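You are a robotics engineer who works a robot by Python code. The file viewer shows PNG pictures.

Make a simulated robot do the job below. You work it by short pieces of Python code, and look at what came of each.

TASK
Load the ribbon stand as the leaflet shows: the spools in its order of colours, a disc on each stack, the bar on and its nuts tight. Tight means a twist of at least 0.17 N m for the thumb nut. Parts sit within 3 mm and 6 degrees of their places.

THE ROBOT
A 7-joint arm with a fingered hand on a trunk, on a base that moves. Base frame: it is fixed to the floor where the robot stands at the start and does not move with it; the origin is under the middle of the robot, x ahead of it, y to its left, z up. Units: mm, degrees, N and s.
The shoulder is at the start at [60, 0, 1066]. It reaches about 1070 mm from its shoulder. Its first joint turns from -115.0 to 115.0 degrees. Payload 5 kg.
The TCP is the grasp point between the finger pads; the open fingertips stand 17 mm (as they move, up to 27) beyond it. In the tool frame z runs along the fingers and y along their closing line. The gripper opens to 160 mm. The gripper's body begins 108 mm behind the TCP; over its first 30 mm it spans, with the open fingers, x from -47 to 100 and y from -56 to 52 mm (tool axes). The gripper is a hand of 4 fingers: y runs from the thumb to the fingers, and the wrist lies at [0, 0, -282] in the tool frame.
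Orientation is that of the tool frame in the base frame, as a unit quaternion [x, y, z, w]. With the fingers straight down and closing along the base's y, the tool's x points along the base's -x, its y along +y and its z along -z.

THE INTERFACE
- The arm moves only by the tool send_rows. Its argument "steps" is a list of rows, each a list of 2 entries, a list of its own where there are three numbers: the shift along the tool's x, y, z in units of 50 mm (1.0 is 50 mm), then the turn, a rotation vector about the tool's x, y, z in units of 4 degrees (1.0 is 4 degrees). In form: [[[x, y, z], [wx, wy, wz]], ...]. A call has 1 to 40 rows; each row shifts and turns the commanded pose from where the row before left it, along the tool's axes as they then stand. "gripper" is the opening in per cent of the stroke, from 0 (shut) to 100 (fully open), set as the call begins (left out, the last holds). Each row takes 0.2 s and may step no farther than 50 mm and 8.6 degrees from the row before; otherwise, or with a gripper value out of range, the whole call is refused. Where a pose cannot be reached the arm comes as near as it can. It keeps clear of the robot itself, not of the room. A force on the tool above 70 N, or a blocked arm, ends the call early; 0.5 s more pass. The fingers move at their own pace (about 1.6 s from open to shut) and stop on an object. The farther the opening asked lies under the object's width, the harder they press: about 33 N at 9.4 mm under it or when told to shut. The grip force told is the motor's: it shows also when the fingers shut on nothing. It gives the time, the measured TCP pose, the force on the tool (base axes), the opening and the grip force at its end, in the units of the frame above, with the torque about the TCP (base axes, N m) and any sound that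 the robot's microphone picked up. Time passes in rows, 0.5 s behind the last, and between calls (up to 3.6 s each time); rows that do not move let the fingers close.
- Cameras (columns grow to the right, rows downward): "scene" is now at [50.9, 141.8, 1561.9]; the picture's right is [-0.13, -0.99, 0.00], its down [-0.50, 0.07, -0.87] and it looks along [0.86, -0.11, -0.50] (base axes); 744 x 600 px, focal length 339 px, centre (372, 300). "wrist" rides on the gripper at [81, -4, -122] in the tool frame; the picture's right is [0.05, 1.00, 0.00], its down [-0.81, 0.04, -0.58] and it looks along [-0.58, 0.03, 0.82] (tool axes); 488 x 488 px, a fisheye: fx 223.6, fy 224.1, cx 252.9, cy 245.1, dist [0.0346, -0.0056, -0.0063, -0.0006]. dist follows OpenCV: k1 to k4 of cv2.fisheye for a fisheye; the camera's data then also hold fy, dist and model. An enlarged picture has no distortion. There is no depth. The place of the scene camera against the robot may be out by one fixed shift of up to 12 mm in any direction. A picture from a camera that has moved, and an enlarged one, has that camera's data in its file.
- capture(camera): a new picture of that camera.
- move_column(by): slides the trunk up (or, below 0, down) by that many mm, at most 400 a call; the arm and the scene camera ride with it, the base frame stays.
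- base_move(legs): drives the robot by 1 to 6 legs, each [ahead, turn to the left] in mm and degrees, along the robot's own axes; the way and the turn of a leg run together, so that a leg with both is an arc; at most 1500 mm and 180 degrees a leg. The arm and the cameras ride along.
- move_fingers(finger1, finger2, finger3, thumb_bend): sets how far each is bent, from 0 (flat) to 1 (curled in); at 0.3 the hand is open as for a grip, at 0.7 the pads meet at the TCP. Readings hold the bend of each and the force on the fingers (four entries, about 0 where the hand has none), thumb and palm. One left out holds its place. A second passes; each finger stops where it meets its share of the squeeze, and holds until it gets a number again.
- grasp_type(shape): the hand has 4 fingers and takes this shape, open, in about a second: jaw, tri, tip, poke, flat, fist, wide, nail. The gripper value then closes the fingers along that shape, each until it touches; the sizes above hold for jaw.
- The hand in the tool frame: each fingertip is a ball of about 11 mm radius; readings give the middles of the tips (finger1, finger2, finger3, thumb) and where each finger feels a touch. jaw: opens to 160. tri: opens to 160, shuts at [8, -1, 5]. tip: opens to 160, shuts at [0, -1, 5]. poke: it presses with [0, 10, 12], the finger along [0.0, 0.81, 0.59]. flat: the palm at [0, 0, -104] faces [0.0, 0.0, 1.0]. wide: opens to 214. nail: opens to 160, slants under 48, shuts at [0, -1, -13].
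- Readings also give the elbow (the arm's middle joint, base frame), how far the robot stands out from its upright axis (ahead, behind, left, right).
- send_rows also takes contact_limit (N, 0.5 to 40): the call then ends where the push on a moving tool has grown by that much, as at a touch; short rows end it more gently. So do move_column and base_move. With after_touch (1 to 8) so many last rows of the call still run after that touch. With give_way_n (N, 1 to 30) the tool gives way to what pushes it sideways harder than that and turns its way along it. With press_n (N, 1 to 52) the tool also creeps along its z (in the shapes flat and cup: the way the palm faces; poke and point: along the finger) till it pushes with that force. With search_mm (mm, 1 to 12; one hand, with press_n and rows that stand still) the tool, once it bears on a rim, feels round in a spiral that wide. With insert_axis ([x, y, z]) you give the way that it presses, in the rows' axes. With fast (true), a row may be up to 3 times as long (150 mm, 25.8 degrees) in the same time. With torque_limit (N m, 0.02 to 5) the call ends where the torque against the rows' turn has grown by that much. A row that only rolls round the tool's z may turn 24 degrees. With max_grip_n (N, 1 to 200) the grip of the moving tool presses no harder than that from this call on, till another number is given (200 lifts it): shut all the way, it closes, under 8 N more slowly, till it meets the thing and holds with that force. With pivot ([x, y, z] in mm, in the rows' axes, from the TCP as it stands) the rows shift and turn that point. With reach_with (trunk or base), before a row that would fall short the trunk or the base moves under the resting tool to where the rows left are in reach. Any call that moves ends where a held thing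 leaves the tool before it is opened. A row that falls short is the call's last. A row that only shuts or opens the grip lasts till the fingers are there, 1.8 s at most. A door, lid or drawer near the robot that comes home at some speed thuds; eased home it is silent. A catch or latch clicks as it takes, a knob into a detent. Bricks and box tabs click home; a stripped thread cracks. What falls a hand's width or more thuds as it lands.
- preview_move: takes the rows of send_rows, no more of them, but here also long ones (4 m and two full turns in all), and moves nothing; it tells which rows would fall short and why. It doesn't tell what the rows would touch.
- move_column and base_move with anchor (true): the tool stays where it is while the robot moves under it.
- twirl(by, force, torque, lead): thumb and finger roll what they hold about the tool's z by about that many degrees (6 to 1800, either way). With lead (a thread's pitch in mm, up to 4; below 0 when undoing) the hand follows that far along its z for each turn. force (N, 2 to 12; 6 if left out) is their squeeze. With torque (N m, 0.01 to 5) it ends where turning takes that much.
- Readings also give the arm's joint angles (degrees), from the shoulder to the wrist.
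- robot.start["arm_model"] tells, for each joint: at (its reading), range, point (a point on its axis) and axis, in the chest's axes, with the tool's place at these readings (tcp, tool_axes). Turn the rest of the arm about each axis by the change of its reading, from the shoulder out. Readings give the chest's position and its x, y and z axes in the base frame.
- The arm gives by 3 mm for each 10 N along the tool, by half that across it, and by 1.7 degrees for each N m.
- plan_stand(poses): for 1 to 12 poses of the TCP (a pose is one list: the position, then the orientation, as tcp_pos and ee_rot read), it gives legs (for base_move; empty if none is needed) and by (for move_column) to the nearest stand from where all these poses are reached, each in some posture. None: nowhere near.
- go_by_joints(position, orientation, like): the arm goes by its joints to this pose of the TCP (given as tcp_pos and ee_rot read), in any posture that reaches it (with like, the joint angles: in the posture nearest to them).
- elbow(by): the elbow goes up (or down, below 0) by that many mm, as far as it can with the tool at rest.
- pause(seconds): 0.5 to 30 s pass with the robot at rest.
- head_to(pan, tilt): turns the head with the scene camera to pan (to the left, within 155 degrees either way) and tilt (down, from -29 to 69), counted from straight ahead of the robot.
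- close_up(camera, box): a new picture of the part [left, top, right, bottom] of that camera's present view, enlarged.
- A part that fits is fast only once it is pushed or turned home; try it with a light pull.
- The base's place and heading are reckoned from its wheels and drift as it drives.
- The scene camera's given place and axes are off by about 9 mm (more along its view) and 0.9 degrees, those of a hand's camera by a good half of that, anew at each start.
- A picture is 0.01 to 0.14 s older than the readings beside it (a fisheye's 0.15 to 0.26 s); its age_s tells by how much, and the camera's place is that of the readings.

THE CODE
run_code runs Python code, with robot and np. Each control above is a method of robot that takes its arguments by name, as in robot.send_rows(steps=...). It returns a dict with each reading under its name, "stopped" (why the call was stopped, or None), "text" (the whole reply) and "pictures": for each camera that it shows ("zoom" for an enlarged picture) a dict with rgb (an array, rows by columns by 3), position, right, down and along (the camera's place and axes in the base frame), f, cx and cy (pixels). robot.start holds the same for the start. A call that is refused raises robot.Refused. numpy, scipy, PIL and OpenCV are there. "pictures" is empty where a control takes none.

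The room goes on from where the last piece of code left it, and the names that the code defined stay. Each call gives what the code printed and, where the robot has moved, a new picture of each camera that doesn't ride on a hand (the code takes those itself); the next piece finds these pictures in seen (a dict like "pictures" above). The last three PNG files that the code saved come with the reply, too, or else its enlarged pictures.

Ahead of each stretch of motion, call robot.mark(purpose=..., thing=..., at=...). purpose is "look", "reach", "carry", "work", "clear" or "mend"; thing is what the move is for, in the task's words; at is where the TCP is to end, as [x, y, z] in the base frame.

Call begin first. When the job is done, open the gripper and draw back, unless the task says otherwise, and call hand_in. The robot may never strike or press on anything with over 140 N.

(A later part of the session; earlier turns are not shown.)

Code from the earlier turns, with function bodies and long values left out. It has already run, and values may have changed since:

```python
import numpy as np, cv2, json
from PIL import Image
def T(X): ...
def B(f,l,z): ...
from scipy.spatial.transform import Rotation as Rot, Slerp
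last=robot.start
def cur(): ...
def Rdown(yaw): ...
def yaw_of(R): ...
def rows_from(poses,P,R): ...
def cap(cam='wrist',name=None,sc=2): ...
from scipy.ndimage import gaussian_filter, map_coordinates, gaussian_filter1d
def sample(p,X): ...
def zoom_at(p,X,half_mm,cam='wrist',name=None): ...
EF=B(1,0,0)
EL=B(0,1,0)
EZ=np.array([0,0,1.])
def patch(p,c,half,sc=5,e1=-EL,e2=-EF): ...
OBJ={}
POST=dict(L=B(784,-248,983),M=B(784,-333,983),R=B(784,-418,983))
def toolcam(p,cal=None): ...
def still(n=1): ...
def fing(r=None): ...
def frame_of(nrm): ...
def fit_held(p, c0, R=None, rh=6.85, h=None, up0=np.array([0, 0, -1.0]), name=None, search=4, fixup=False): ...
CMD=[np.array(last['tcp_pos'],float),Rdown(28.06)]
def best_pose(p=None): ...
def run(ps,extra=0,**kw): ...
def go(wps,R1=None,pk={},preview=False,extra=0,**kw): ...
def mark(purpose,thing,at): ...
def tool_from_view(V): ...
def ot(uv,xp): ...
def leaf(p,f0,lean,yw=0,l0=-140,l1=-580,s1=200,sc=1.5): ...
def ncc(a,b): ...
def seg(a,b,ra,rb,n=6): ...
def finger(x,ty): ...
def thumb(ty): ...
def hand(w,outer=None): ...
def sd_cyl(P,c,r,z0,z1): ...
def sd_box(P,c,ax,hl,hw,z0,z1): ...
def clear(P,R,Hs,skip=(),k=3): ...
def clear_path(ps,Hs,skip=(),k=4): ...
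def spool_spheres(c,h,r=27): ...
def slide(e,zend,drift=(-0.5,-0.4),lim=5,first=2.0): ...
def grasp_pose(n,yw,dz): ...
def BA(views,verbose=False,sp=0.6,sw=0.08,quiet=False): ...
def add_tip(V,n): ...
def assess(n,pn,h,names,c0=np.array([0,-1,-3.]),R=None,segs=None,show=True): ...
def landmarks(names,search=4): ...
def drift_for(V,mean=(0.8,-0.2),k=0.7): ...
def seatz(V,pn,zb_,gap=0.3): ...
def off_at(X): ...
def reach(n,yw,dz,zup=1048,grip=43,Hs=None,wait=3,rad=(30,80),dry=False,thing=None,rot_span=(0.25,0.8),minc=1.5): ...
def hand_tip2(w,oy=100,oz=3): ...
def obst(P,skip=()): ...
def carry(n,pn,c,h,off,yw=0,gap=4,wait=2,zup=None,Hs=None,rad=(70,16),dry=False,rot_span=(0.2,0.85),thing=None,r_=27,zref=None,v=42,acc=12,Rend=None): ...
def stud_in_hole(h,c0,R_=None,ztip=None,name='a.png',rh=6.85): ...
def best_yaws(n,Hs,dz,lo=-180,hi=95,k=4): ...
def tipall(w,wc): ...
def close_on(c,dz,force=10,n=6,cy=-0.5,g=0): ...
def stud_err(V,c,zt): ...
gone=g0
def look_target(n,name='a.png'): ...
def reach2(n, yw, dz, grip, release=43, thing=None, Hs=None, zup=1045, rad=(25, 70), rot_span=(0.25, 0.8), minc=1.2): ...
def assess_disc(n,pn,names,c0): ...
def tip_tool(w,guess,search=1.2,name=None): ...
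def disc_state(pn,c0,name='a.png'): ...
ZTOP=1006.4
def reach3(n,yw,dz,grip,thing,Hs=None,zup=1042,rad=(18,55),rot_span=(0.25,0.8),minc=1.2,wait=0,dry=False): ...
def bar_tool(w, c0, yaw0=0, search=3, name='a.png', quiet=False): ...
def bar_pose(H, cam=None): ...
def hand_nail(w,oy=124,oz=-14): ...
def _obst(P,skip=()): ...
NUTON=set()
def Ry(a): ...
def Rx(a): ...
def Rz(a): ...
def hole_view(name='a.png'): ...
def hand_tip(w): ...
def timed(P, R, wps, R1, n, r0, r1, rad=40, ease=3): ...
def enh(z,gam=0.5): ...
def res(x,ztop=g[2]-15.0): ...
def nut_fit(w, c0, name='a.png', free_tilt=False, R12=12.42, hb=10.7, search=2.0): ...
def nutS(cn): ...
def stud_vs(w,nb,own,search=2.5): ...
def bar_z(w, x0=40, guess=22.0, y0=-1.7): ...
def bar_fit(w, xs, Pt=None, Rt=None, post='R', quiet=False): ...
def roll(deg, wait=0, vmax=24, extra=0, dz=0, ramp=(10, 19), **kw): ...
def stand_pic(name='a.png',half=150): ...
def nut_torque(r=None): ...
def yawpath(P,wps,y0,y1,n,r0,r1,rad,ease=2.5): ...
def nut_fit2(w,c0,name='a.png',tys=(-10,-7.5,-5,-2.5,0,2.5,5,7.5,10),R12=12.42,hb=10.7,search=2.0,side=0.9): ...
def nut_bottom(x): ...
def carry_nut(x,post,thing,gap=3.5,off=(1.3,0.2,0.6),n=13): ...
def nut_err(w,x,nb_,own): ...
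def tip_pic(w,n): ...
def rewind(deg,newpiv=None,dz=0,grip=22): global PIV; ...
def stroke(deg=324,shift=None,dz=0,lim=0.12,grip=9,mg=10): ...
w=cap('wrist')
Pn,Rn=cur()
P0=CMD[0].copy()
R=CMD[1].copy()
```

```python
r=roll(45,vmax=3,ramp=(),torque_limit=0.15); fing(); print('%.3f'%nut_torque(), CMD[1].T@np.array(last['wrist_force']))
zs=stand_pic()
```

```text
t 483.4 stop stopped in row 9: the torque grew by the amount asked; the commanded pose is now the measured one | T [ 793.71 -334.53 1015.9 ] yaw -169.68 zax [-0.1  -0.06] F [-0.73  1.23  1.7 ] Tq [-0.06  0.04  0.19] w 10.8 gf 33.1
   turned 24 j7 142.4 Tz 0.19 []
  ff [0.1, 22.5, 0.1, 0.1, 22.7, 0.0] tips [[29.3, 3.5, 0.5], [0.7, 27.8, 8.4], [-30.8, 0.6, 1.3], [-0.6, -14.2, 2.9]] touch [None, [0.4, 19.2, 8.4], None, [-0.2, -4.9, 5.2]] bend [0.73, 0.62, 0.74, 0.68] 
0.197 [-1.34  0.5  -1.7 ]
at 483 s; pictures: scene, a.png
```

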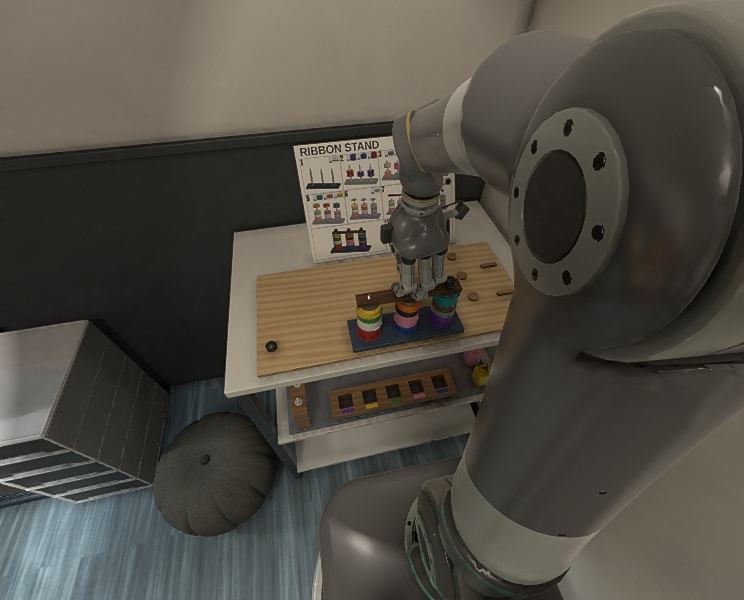

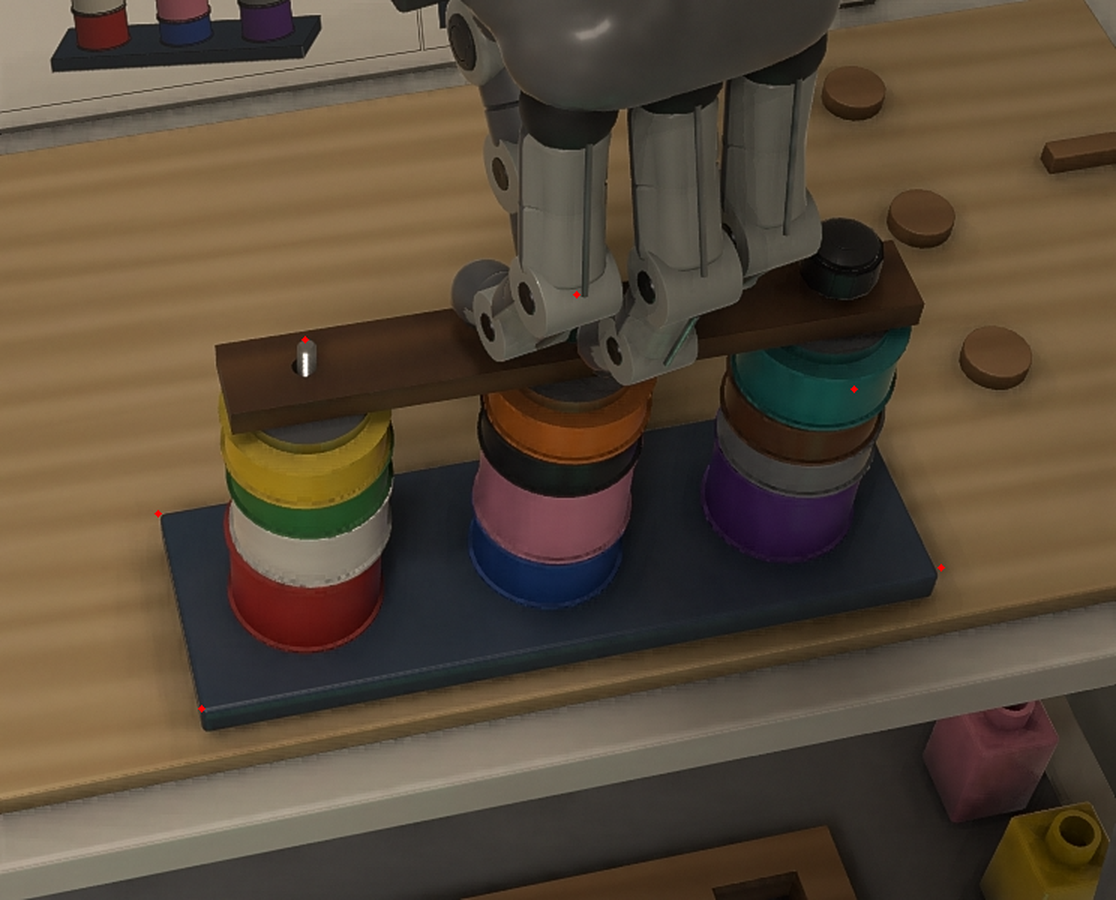

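```python
Pn,Rn=cur(); CMD[0]=Pn.copy(); CMD[1]=Rdown(yaw_of(Rn)); PIV=np.array([0.2,6.5,0])
r=roll(15,vmax=3,ramp=(),torque_limit=0.16); fing(); print('%.3f'%nut_torque(), CMD[1].T@np.array(last['wrist_force']))
```

```text
t 485.1 stop stopped in row 4: the torque grew by the amount asked; the commanded pose is now the measured one | T [ 794.79 -334.9  1016.4 ] yaw -179.53 zax [ 0. -0.] F [ 0.27 -0.31  1.8 ] Tq [-0.03 -0.02  0.34] w 8.7 gf 32.6
   turned 10 j7 152.0 Tz 0.34 []
  ff [0.0, 23.5, 0.1, 0.0, 23.8, 0.0] tips [[29.5, 2.9, 0.5], [0.7, 27.8, 8.4], [-29.4, -0.1, -1.1], [-0.6, -14.2, 2.9]] touch [None, [-0.4, 20.3, 7.9], None, [-0.3, -5.1, 5.6]] bend [0.74, 0.62, 0.74, 0.68] 
0.338 [ 0.31 -0.27 -1.8 ]
at 485 s; pictures: scene
```

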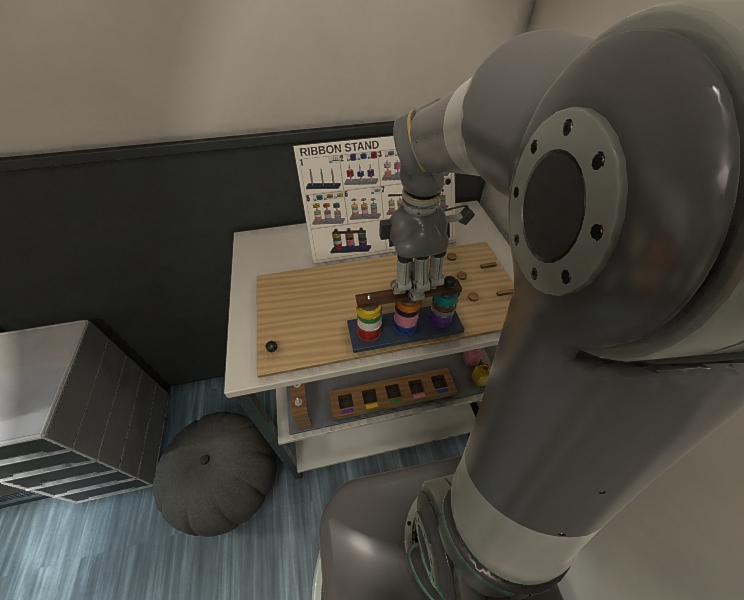

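```python
NUTON.add('M'); Pn,Rn=cur(); CMD[0]=Pn.copy(); CMD[1]=Rdown(yaw_of(Rn)); y0=yaw_of(Rn); y0=y0-360 if y0>0 else y0
mark('clear','thumb nut on the middle post',Pn+[0,0,35])
r=run([(CMD[0].copy(),CMD[1].copy())],extra=1,gripper=28); fing()
w=cap('wrist','b.png'); x=nut_fit2(w,np.array([0,7,3.5]),tys=(0,),search=3,side=1.1); zb=bar_fit(w,(-68,-45),post='M')
Pt,Rt=best_pose(w); g=Rt.T@(np.r_[POST['L'][:2],998]-Pt); z=toolcam(zoom_at(toolcam(w),g,25)); Image.fromarray(enh(z,0.6)).resize((732,732),Image.LANCZOS).save('c.png')
X=OBJ['n1']['X']; G=np.r_[X[:2],863.6+18.6]-Rdown(0)[:,1]*1.8-B(1.5,1.2,1.0); U=G+[0,0,6.5]; P=CMD[0]
ps=yawpath(P,[np.r_[P[:2],1060],np.r_[(P+(G-P)*0.62)[:2],1060],np.r_[G[:2],990],U],y0,0,16,2,12,[30,70,60])
print([tuple(int(x) for x in T(p))+(int(yaw_of(r_)),) for p,r_ in ps])
print(clear_path(ps[1:],hand(45),('board',),6)); print(robot.preview_move(steps=rows_from(ps,*CMD))['text'][:100])
```

```text
t 486.6 stop None | T [ 794.68 -335.07 1015.9 ] yaw -179.94 zax [-0.21  0.15] F [-0.03  0.14 -0.2 ] Tq [-0.03 -0.01  0.  ] w 44.8 gf 0.0
   n 2 off [-0.11 -0.17 -0.5 ] [ 0.15  0.21 -0.41] []
  ff [0.1, 0.1, 0.1, 0.0, 0.0, 0.0] tips [[30.3, 32.1, 6.5], [0.5, 33.0, 6.6], [-30.2, 31.9, 5.9], [-0.4, -34.7, 3.4]] touch None bend [0.59, 0.59, 0.59, 0.59] 
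nut rim [0.34 6.4  3.6 ] phase 2 tilt [ 0.49 -0.13] inl 75 of 84
bar width seen 28.39 (mad 0.08) mid -0.84; top at tool z 19.82
[(794, -334, 1027, -179), (794, -329, 1049, -179), (794, -301, 1059, -167), (794, -269, 1060, -147), (794, -238, 1060, -128), (794, -207, 1059, -109), (795, -176, 1056, -89), (795, -145, 1050, -70), (795, -116, 1039, -50), (795, -88, 1024, -31), (795, -63, 1006, -12), (795, -43, 982, 0), (795, -33, 953, 0), (795, -31, 922, 0), (795, -31, 898, 0), (795, -31, 887, 0)]
[(3.4, 'nutM'), (6.6, 'n1'), (16.5, 'postM'), (18.2, 'baron'), (26.6, 'stackM'), (36.5, 'postL')]
every row is in reach
fingertips at the last pose, as now bent (base frame): [[686.0, 467.0, 882.0],
at 487 s; pictures: scene, b.png, a.png, c.png
```

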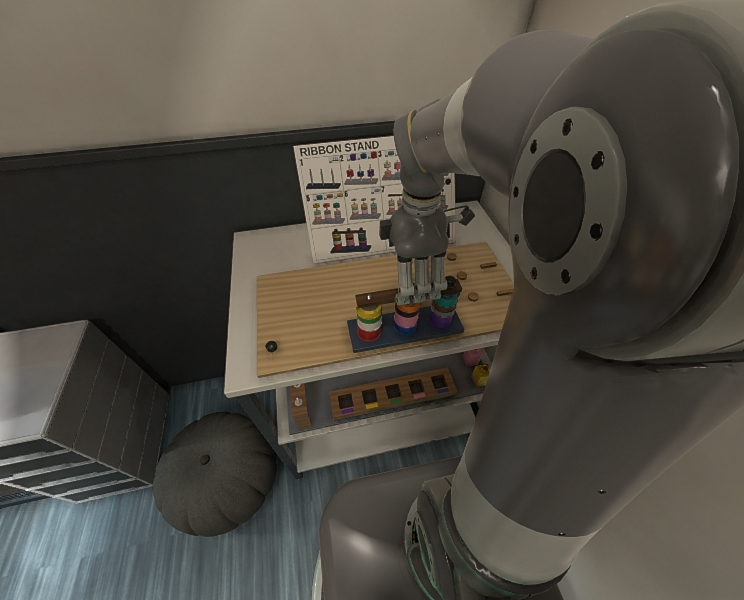

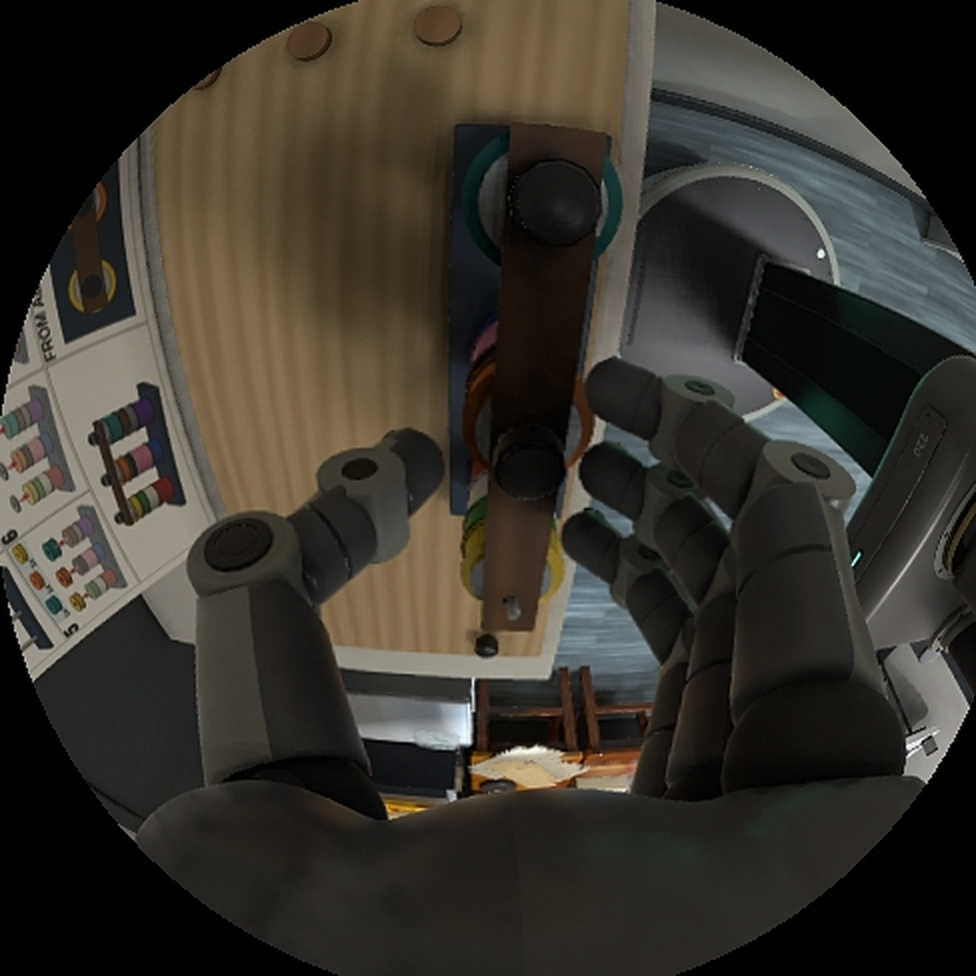

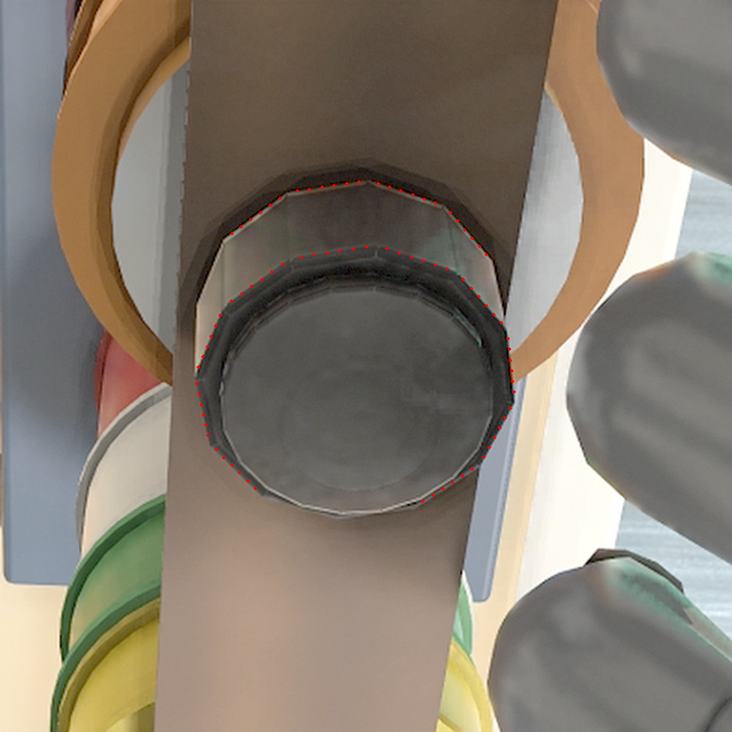

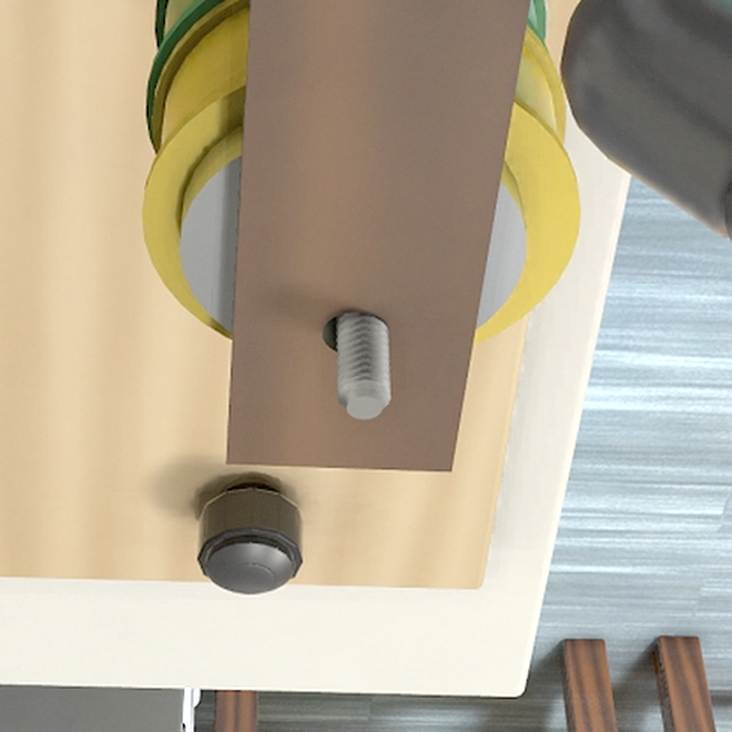

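```python
mark('reach','last thumb nut',G)
r=run(ps,extra=2,fast=True,gripper=27); fing()
w=cap('wrist','b.png'); x=nut_fit2(w,np.array([0,1.8,9.5]),tys=(0,),search=3.5,side=1.1)
```

```text
t 490.3 stop None | T [796.44 -31.95 887.7 ] yaw -0.61 zax [-0.21  0.15] F [ 0.07 -0.78 -0.2 ] Tq [ 0.   -0.05  0.  ] w 44.5 gf 0.1
   n 18 off [ 1.15 -0.86 -0.  ] [ 0.15  0.21 -0.61] []
  ff [0.1, 0.1, 0.0, 0.0, 0.1, 0.0] tips [[30.3, 32.1, 6.5], [-0.1, 31.9, 6.2], [-30.2, 31.9, 5.9], [-0.4, -34.7, 3.4]] touch None bend [0.59, 0.59, 0.59, 0.59] 
nut rim [ 2.4  -0.84  7.97] phase 29 tilt [ 0.89 -0.82] inl 73 of 84
at 490 s; pictures: scene, b.png, a.png
```

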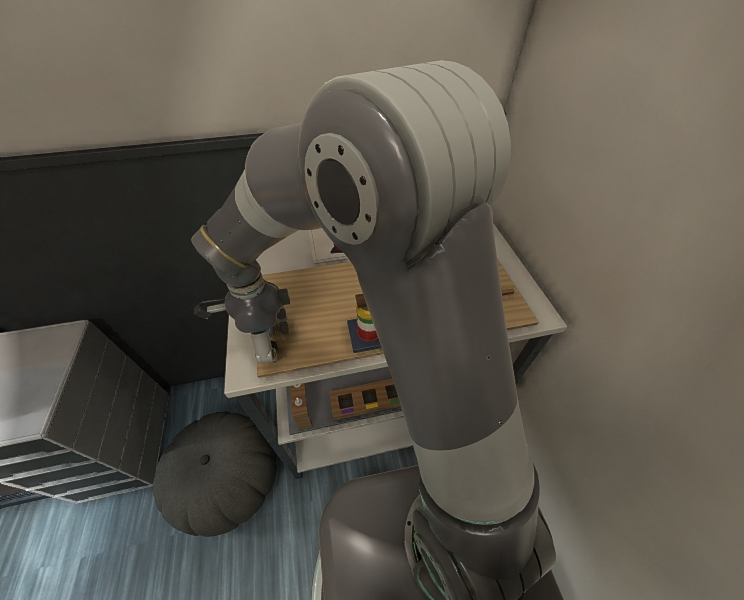

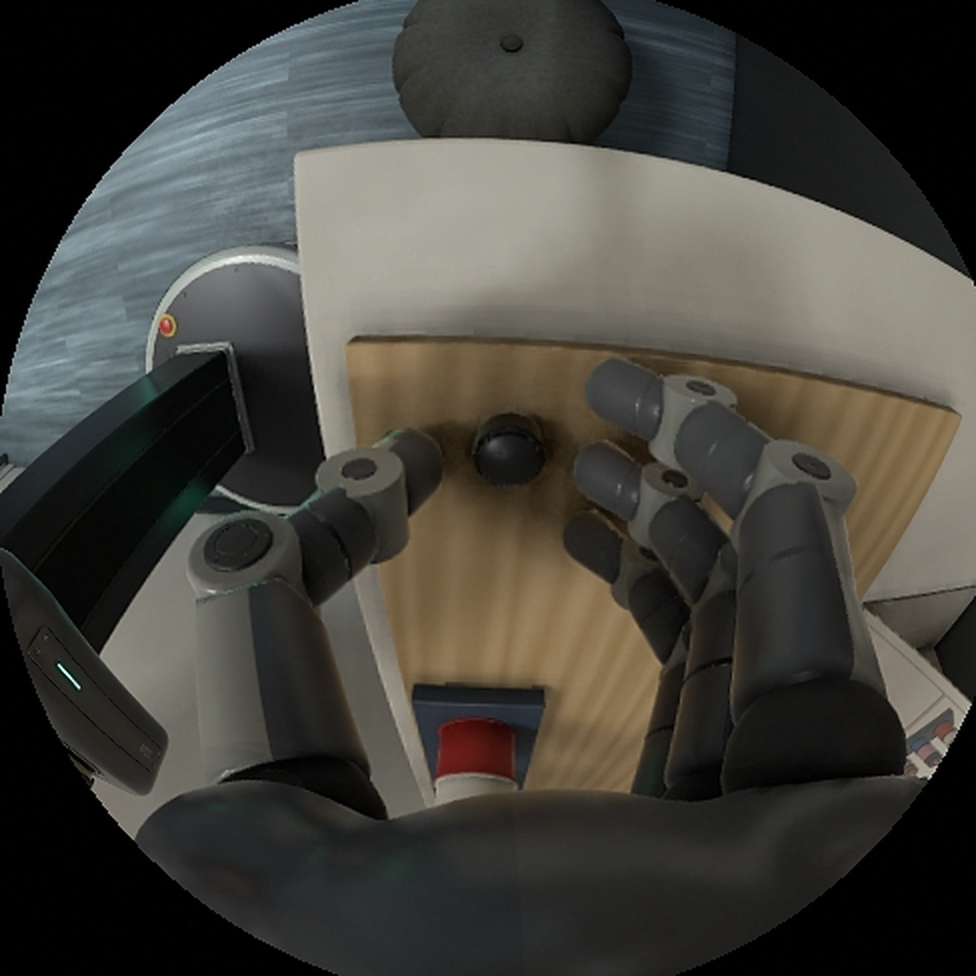

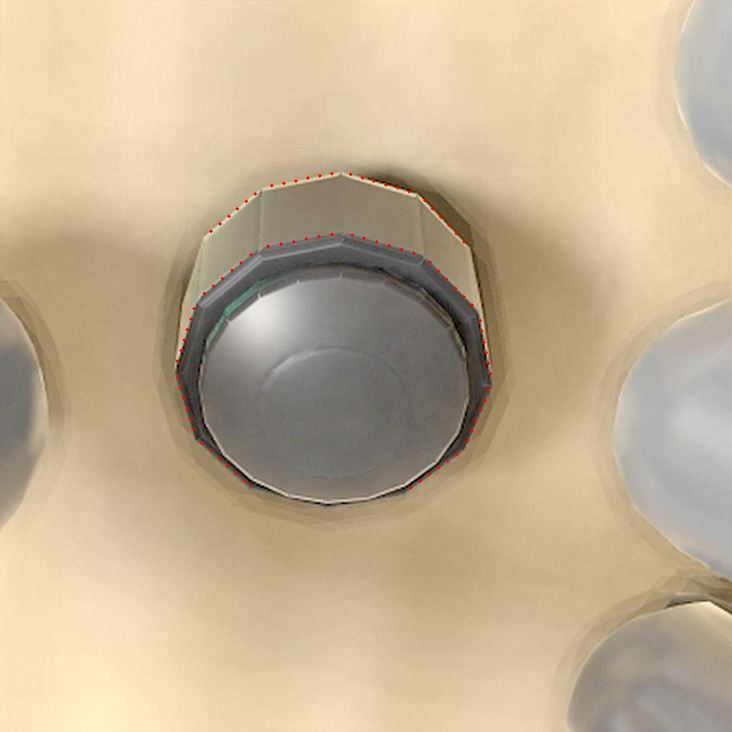

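```python
P0=CMD[0].copy(); R0=CMD[1].copy(); R1=R0@Rz(-15.5); d=R0@np.array([2.2,-0.84,0])-R1@np.array([0,1.8,0])
r=run([(P0+d*0.7-[0,0,3.0],R0@Rz(-7.8)),(P0+d-[0,0,5.8],R1)]); fing()
r=run([(CMD[0].copy(),CMD[1].copy())],extra=3,gripper=9,max_grip_n=10); fing()
w=cap('wrist','b.png'); x=nut_fit2(w,np.array([0,2.2,2.2]),tys=(0,2.5,5,7.5,10),search=2.5)
```

```text
t 491.1 stop None | T [795.74 -30.14 881.9 ] yaw 15.10 zax [0.03 0.16] F [ 0.45  0.3  -0.1 ] Tq [ 0.01 -0.01 -0.01] w 44.5 gf 0.1
   n 2 off [ 3.03 -0.77 -0.  ] [ 0.16 -0.03 -0.4 ] []
  ff [0.1, 0.1, 0.0, 0.0, 0.1, 0.0] tips [[30.3, 32.1, 6.5], [-0.1, 31.9, 6.2], [-30.2, 31.9, 5.9], [-0.4, -34.7, 3.4]] touch None bend [0.59, 0.59, 0.59, 0.59] 
t 492.7 stop None | T [795.66 -30.08 882.2 ] yaw 15.00 zax [-0.13  0.19] F [-0.63  0.67 -0.2 ] Tq [ 0.02 -0.01  0.  ] w 21.0 gf 10.3
   n 4 off [ 2.94 -0.72  0.3 ] [ 0.19  0.13 -0.5 ] []
  ff [0.0, 5.1, 0.1, 0.0, 4.9, 0.0] tips [[30.3, 16.3, 4.8], [-0.3, 22.7, 7.6], [-29.8, 16.6, 4.2], [-0.5, -20.9, 3.4]] touch [None, [-1.5, 14.8, 5.7], None, [-0.7, -10.9, 4.3]] bend [0.68, 0.64, 0.68, 0.65] 
nut rim [-0.09  1.32  2.13] phase 16 tilt [0.78 3.86] inl 50 of 84
at 493 s; pictures: scene, b.png, a.png
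```

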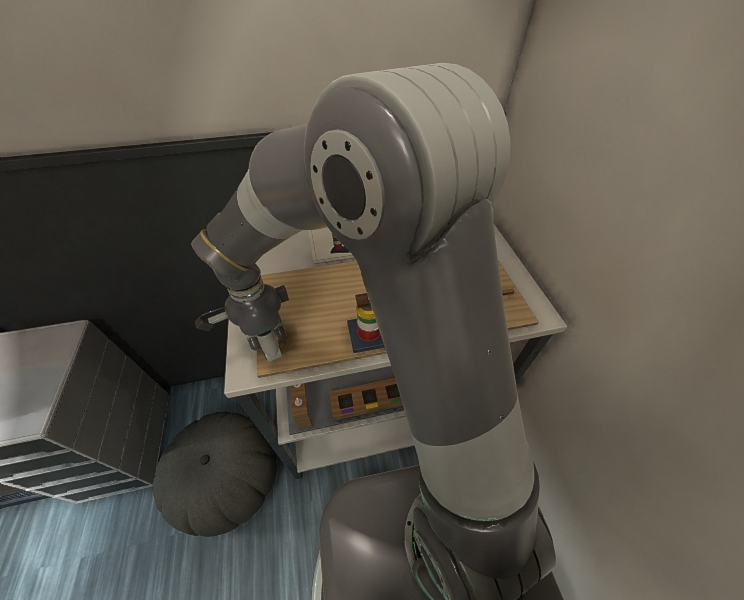

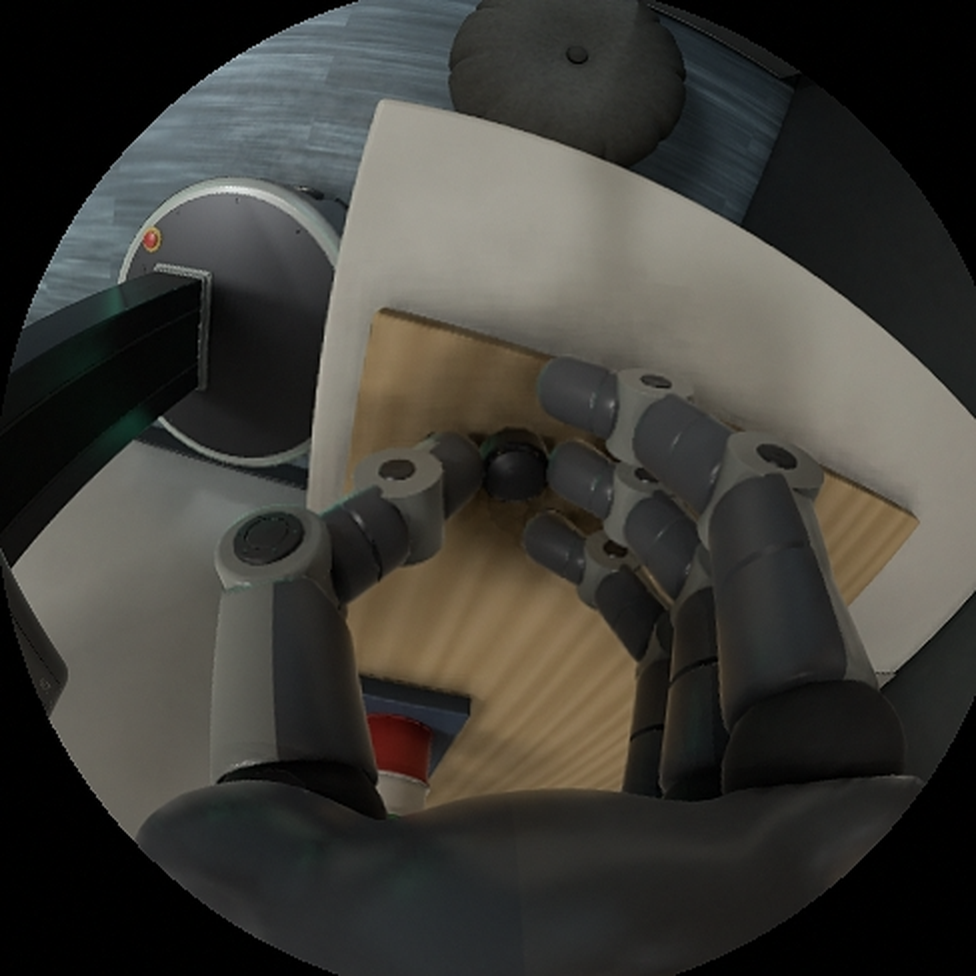

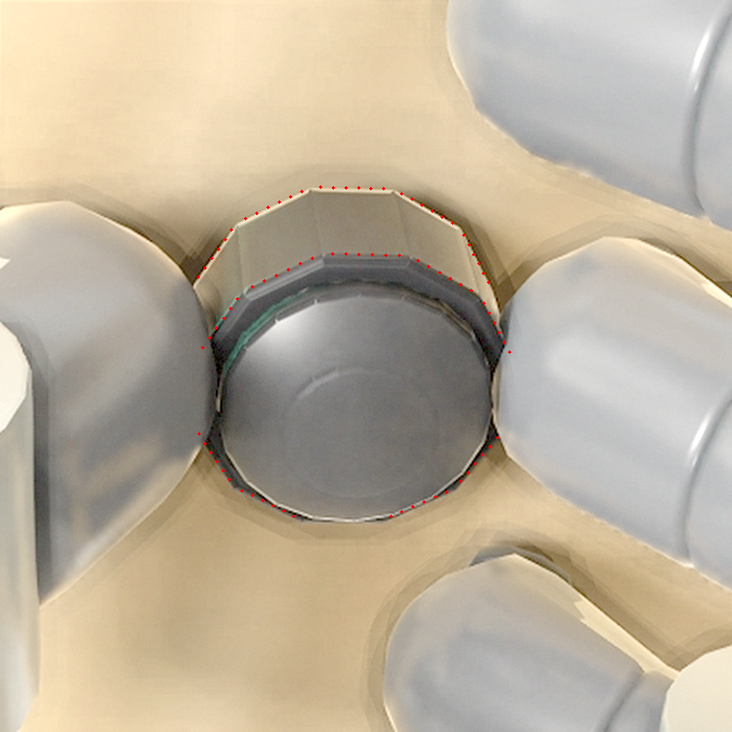

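```python
gone.add('n1'); x[5]=np.radians(3.2)
carry_nut(x,'L','thumb nut onto the left post',gap=3.8,off=(1.0,0.4,1.0))
w=cap('wrist','b.png'); x=nut_fit2(w,x[:3],tys=(0,2,4,6),search=1.8)
def bar_end(w,name='c.png'):
    Pt,Rt=best_pose(w); Rt=CMD[1]@Rot.from_rotvec(0.5*Rot.from_matrix(CMD[1].T@Rt).as_rotvec()).as_matrix()
    tw=toolcam(w); u=Rt.T@EL; v=Rt.T@EF; n=Rt.T@EZ; o=Rt.T@(np.r_[POST['L'][:2],994.6]-Pt)
    z=toolcam(zoom_at(tw,o+u*14,22)); im=patch(z,o+u*12,20,16,v,-u); im=(255*(im/255.)**0.6).astype('u1').copy(); cv2.drawMarker(im,(320,320+192),(255,0,0),0,20,1); Image.fromarray(im).save(name)
    def edge(c,d,e,lo,hi):
        s=np.arange(lo,hi,0.02); prof=np.log(sample(z,c+e*np.arange(-3,3.1,0.5)[:,None,None]+d*s[None,:,None]).mean(0)+8)
        g_=np.linalg.norm(np.gradient(gaussian_filter(prof,(3,0)),axis=0),axis=1); return s[g_.argmax()]
    a=edge(o+u*19,v,u,-17,-10.5); b=edge(o+u*19,v,u,11.5,18); e=edge(o,u,v,22,29.5)
    k=28/(b-a); cam=z['position']; hole=cam+(o+v*(a+b)/2+u*e-cam)*k-u*25
    print('edges',round(a,2),round(b,2),'end',round(e,2),'bar top shift %.2f'%((hole-o)@n)); return hole,Rt,Pt
hole,Rt,Pt=bar_end(w); nb,nn=nut_bottom(x)
print('by bar end',T(Rt@(hole-nb))+[-0.75,-0.6,11.8],'by reading',T(np.r_[POST['L'][:2],ZTOP]-Pt-Rt@nb),'lean',np.degrees(T(Rt@nn)[:2]))
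```

```text
[(12.8, 'postL'), (24.6, 'baron'), (35.2, 'stackL'), (35.5, 'nutM'), (48.2, 'postM')] 16 [ 785.44 -250.23 1027.25]
t 496.4 stop None | T [ 788.08 -252.13 1026.9 ] yaw -0.10 zax [2.87 0.21] F [0.34 0.5  0.  ] Tq [-0.01 -0.01  0.01] w 20.1 gf 10.4
   n 18 off [ 2.64 -1.9  -0.35] [ 0.22  0.33 -0.09] []
  ff [0.0, 5.5, 0.0, 0.0, 5.6, 0.0] tips [[29.9, 15.2, 4.2], [-0.3, 22.7, 7.6], [-30.1, 15.4, 4.1], [-0.5, -20.9, 3.4]] touch [None, [-1.0, 14.4, 6.2], None, [-0.7, -11.4, 4.2]] bend [0.68, 0.64, 0.68, 0.65] 
nut rim [-0.13  1.07  2.38] phase 16 tilt [0.82 4.22] inl 63 of 84
edges -13.22 13.26 end 28.22 bar top shift -8.86
by bar end [ -0.73   2.66 -10.69] by reading [-0.78  2.94 -1.83] lean [1.13 0.71]
at 496 s; pictures: scene, b.png, a.png, c.png
```

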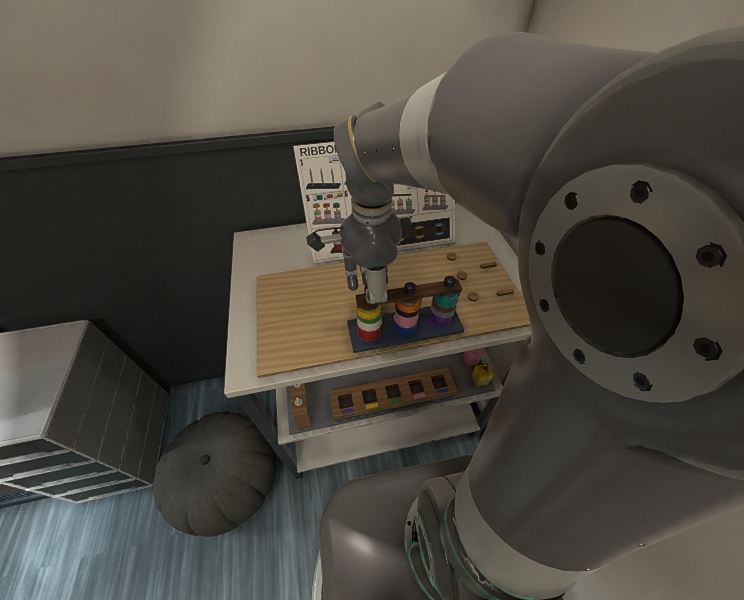

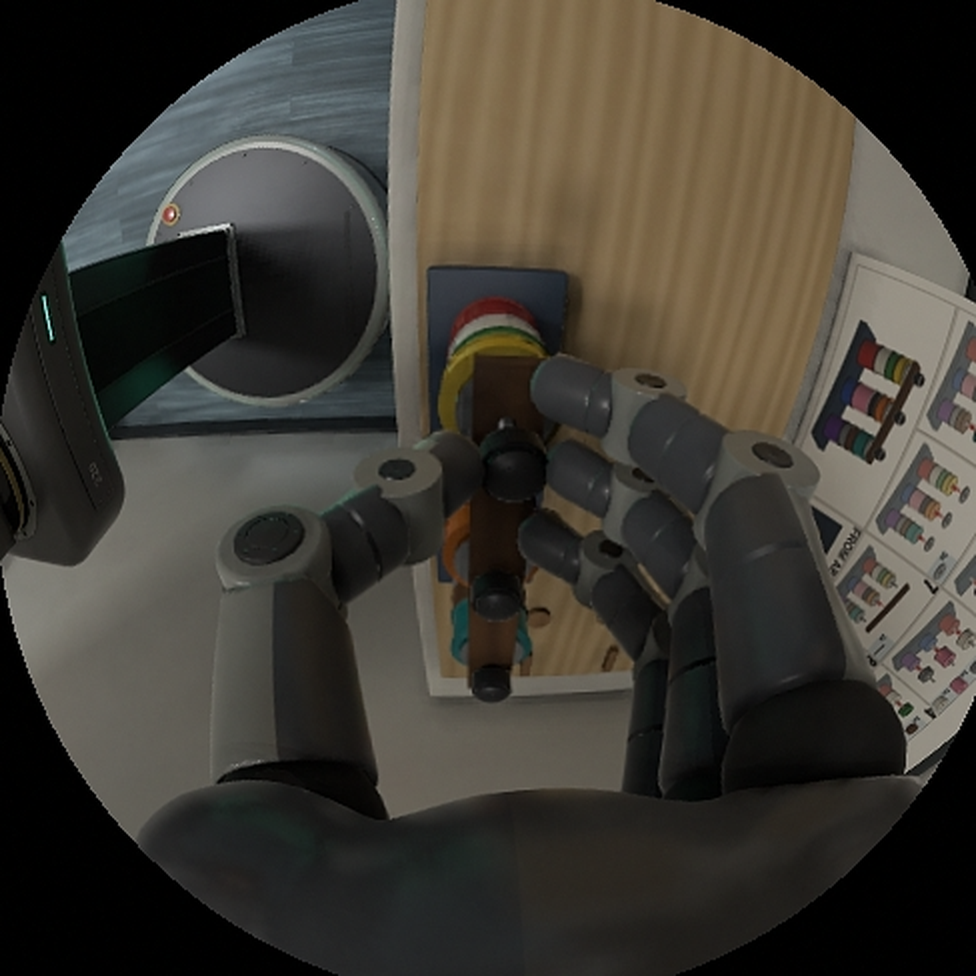

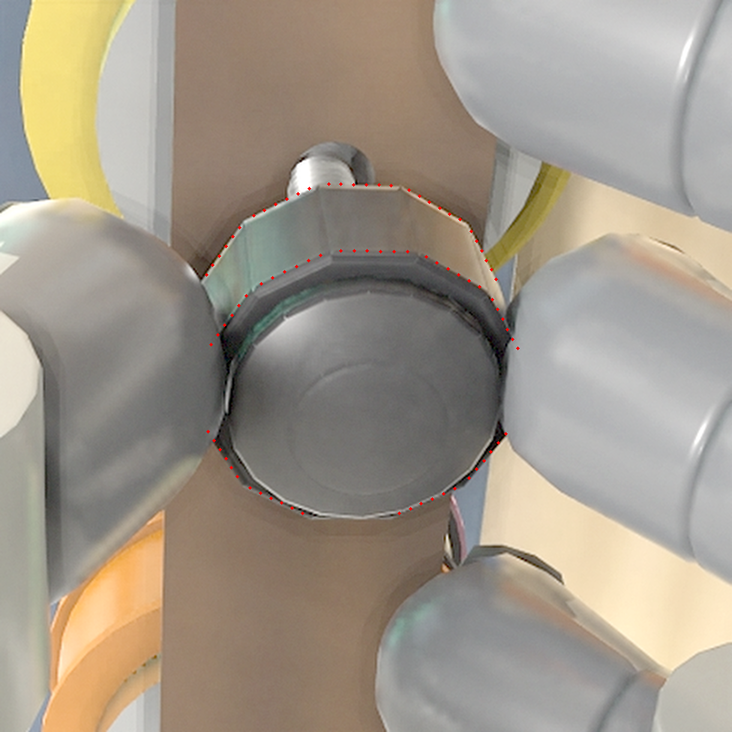

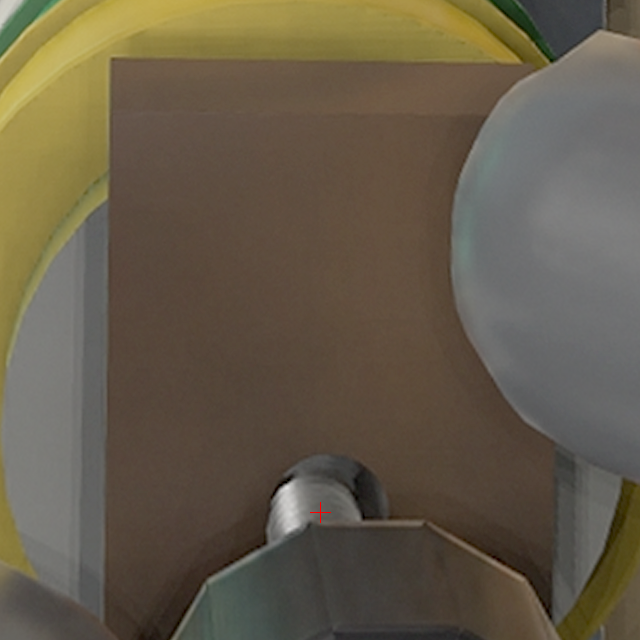

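```python
nb,nn=nut_bottom(x); R1=Rdown(0)@Rx(-4.0)
E=CMD[0]+CMD[1]@nb+B(-0.9,2.0,0)-R1@nb
r=run([(E,R1)],extra=1); fing()
def foot(w,x):
    Pt,Rt=best_pose(w); Rt=CMD[1]@Rot.from_rotvec(0.5*Rot.from_matrix(CMD[1].T@Rt).as_rotvec()).as_matrix()
    tw=toolcam(w); u=Rt.T@EL; v=Rt.T@EF; n=Rt.T@EZ; nb,nn=nut_bottom(x); o=nb+n*(994.6-(Pt+Rt@nb)[2])
    z=toolcam(zoom_at(tw,o+u*12,22)); im=patch(z,o+u*12,20,16,v,-u); im=(255*(im/255.)**0.6).astype('u1').copy(); cv2.drawMarker(im,(320,320+192),(255,0,0),0,20,1)
    for a in (-14,14): cv2.line(im,(int(320+(a+0.75)*16),380),(int(320+(a+0.75)*16),420),(255,0,0),1)
    cv2.line(im,(250,int(512-25.6*16)),(390,int(512-25.6*16)),(255,0,0),1)
    for t in np.arange(0,6.28,0.25): cv2.circle(im,(int(332+59*np.cos(t)),int(502+59*np.sin(t))),1,(255,0,0),-1)
    Image.fromarray(im).save('c.png'); print('by reading',T(np.r_[POST['L'][:2],ZTOP]-Pt-Rt@nb),'lean',np.degrees(T(Rt@nn)[:2]))
w=cap('wrist'); x=nut_fit2(w,x[:3],tys=(2.5,4,5.5),search=1.0); foot(w,x)
```

```text
t 497.0 stop None | T [ 786.53 -249.62 1025.9 ] yaw -0.66 zax [ 3.79 -0.09] F [ 0.3  -0.45 -1.1 ] Tq [ 0.01  0.02 -0.02] w 20.2 gf 9.7
   n 2 off [ 2.25 -1.39 -1.34] [-0.05  0.2  -0.66] []
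  ff [0.0, 6.2, 0.0, 0.0, 6.2, 0.0] tips [[29.9, 15.2, 4.2], [-0.3, 22.7, 7.6], [-30.1, 15.4, 4.1], [-0.5, -20.9, 3.4]] touch [None, [-0.2, 14.1, 5.9], None, [-0.6, -11.6, 4.9]] bend [0.68, 0.64, 0.68, 0.65] 
nut rim [-0.16  1.07  2.47] phase 16 tilt [0.86 4.32] inl 63 of 84
by reading [ 1.13 -0.01 -0.61] lean [0.42 0.84]
at 497 s; pictures: scene, a.png, c.png
```

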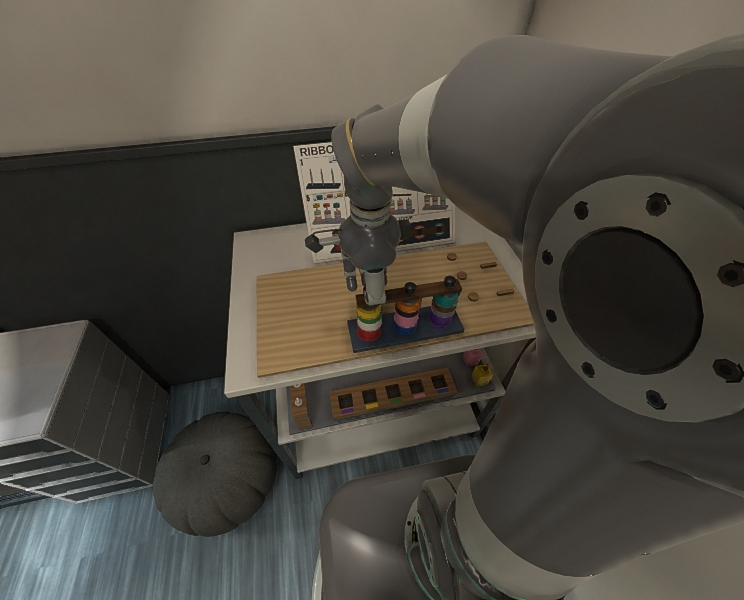

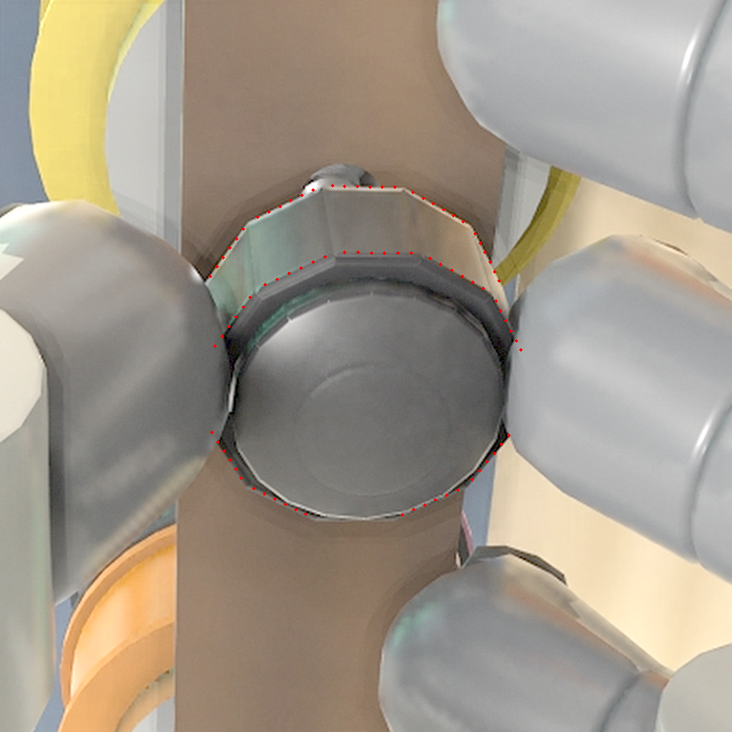

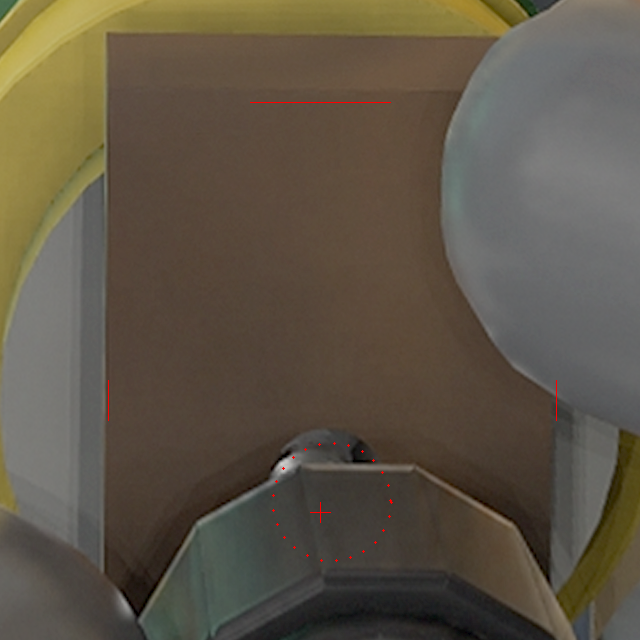

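```python
print(CMD, PIV, x, NUTON)
print(T(cur()[0]), last['joint angles'])
```

```text
[array([ 787.36,  238.28, 1027.24]), array([[-0.56,  0.82,  0.06],
       [ 0.83,  0.56,  0.04],
       [ 0.  ,  0.07, -1.  ]])] [0.2 6.5 0. ] [-0.16  1.07  2.47  0.28  0.02  0.08] {'R', 'M'}
[ 786.53 -249.62 1025.9 ] [-0.4, -1.6, 6.0, 119.2, -19.2, 69.0, -13.2]
at 497 s; pictures: none, as the robot has not moved
```

```python
P=CMD[0]+B(-0.2,0.5,0); R=CMD[1].copy()
mark('carry','thumb nut onto the left post',P-[0,0,8.6])
r=run([(P-[0,0,z],R) for z in (0.8,2.2,4,6,7.6,8.6)],extra=2,contact_limit=2.5); fing()
if r['stopped']:
    CMD[0]=np.r_[P[:2],cur()[0][2]-0.7]; CMD[1]=R
w=cap('wrist','w.png')
x=nut_fit2(w,x[:3])
bz=bar_fit(w,(-68,-45),post='L')
print('rim above bar',bz-x[2])
```

```text
t 498.8 stop stopped in row 7: the force on the tool changed by as much as was asked; the commanded pose now lies on the row's line, as far along as the tool got | T [ 785.86 -249.53 1019.  ] yaw -0.66 zax [ 3.79 -0.09] F [ 1.35 -0.68  0.1 ] Tq [-0.02 -0.01 -0.01] w 20.2 gf 10.2
   vs aim [ 1.78 -1.8   0.36]
   n 8 off [0. 0. 0.] [0. 0. 0.] []
  ff [0.0, 6.8, 0.1, 0.1, 5.4, 0.0] tips [[29.9, 15.2, 4.2], [-0.3, 22.7, 7.6], [-30.1, 15.4, 4.1], [-0.5, -20.9, 3.4]] touch [None, [-0.7, 14.6, 6.5], None, [-0.8, -10.4, 4.2]] bend [0.68, 0.64, 0.68, 0.65] 
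nut rim [-0.6   1.15  2.77] phase 15 tilt [0.55 3.25] inl 52 of 84
bar width seen 29.37 (mad 1.38) mid 0.27; top at tool z 17.52
rim above bar 14.752989023294388
at 499 s; pictures: scene, w.png, a.png
```

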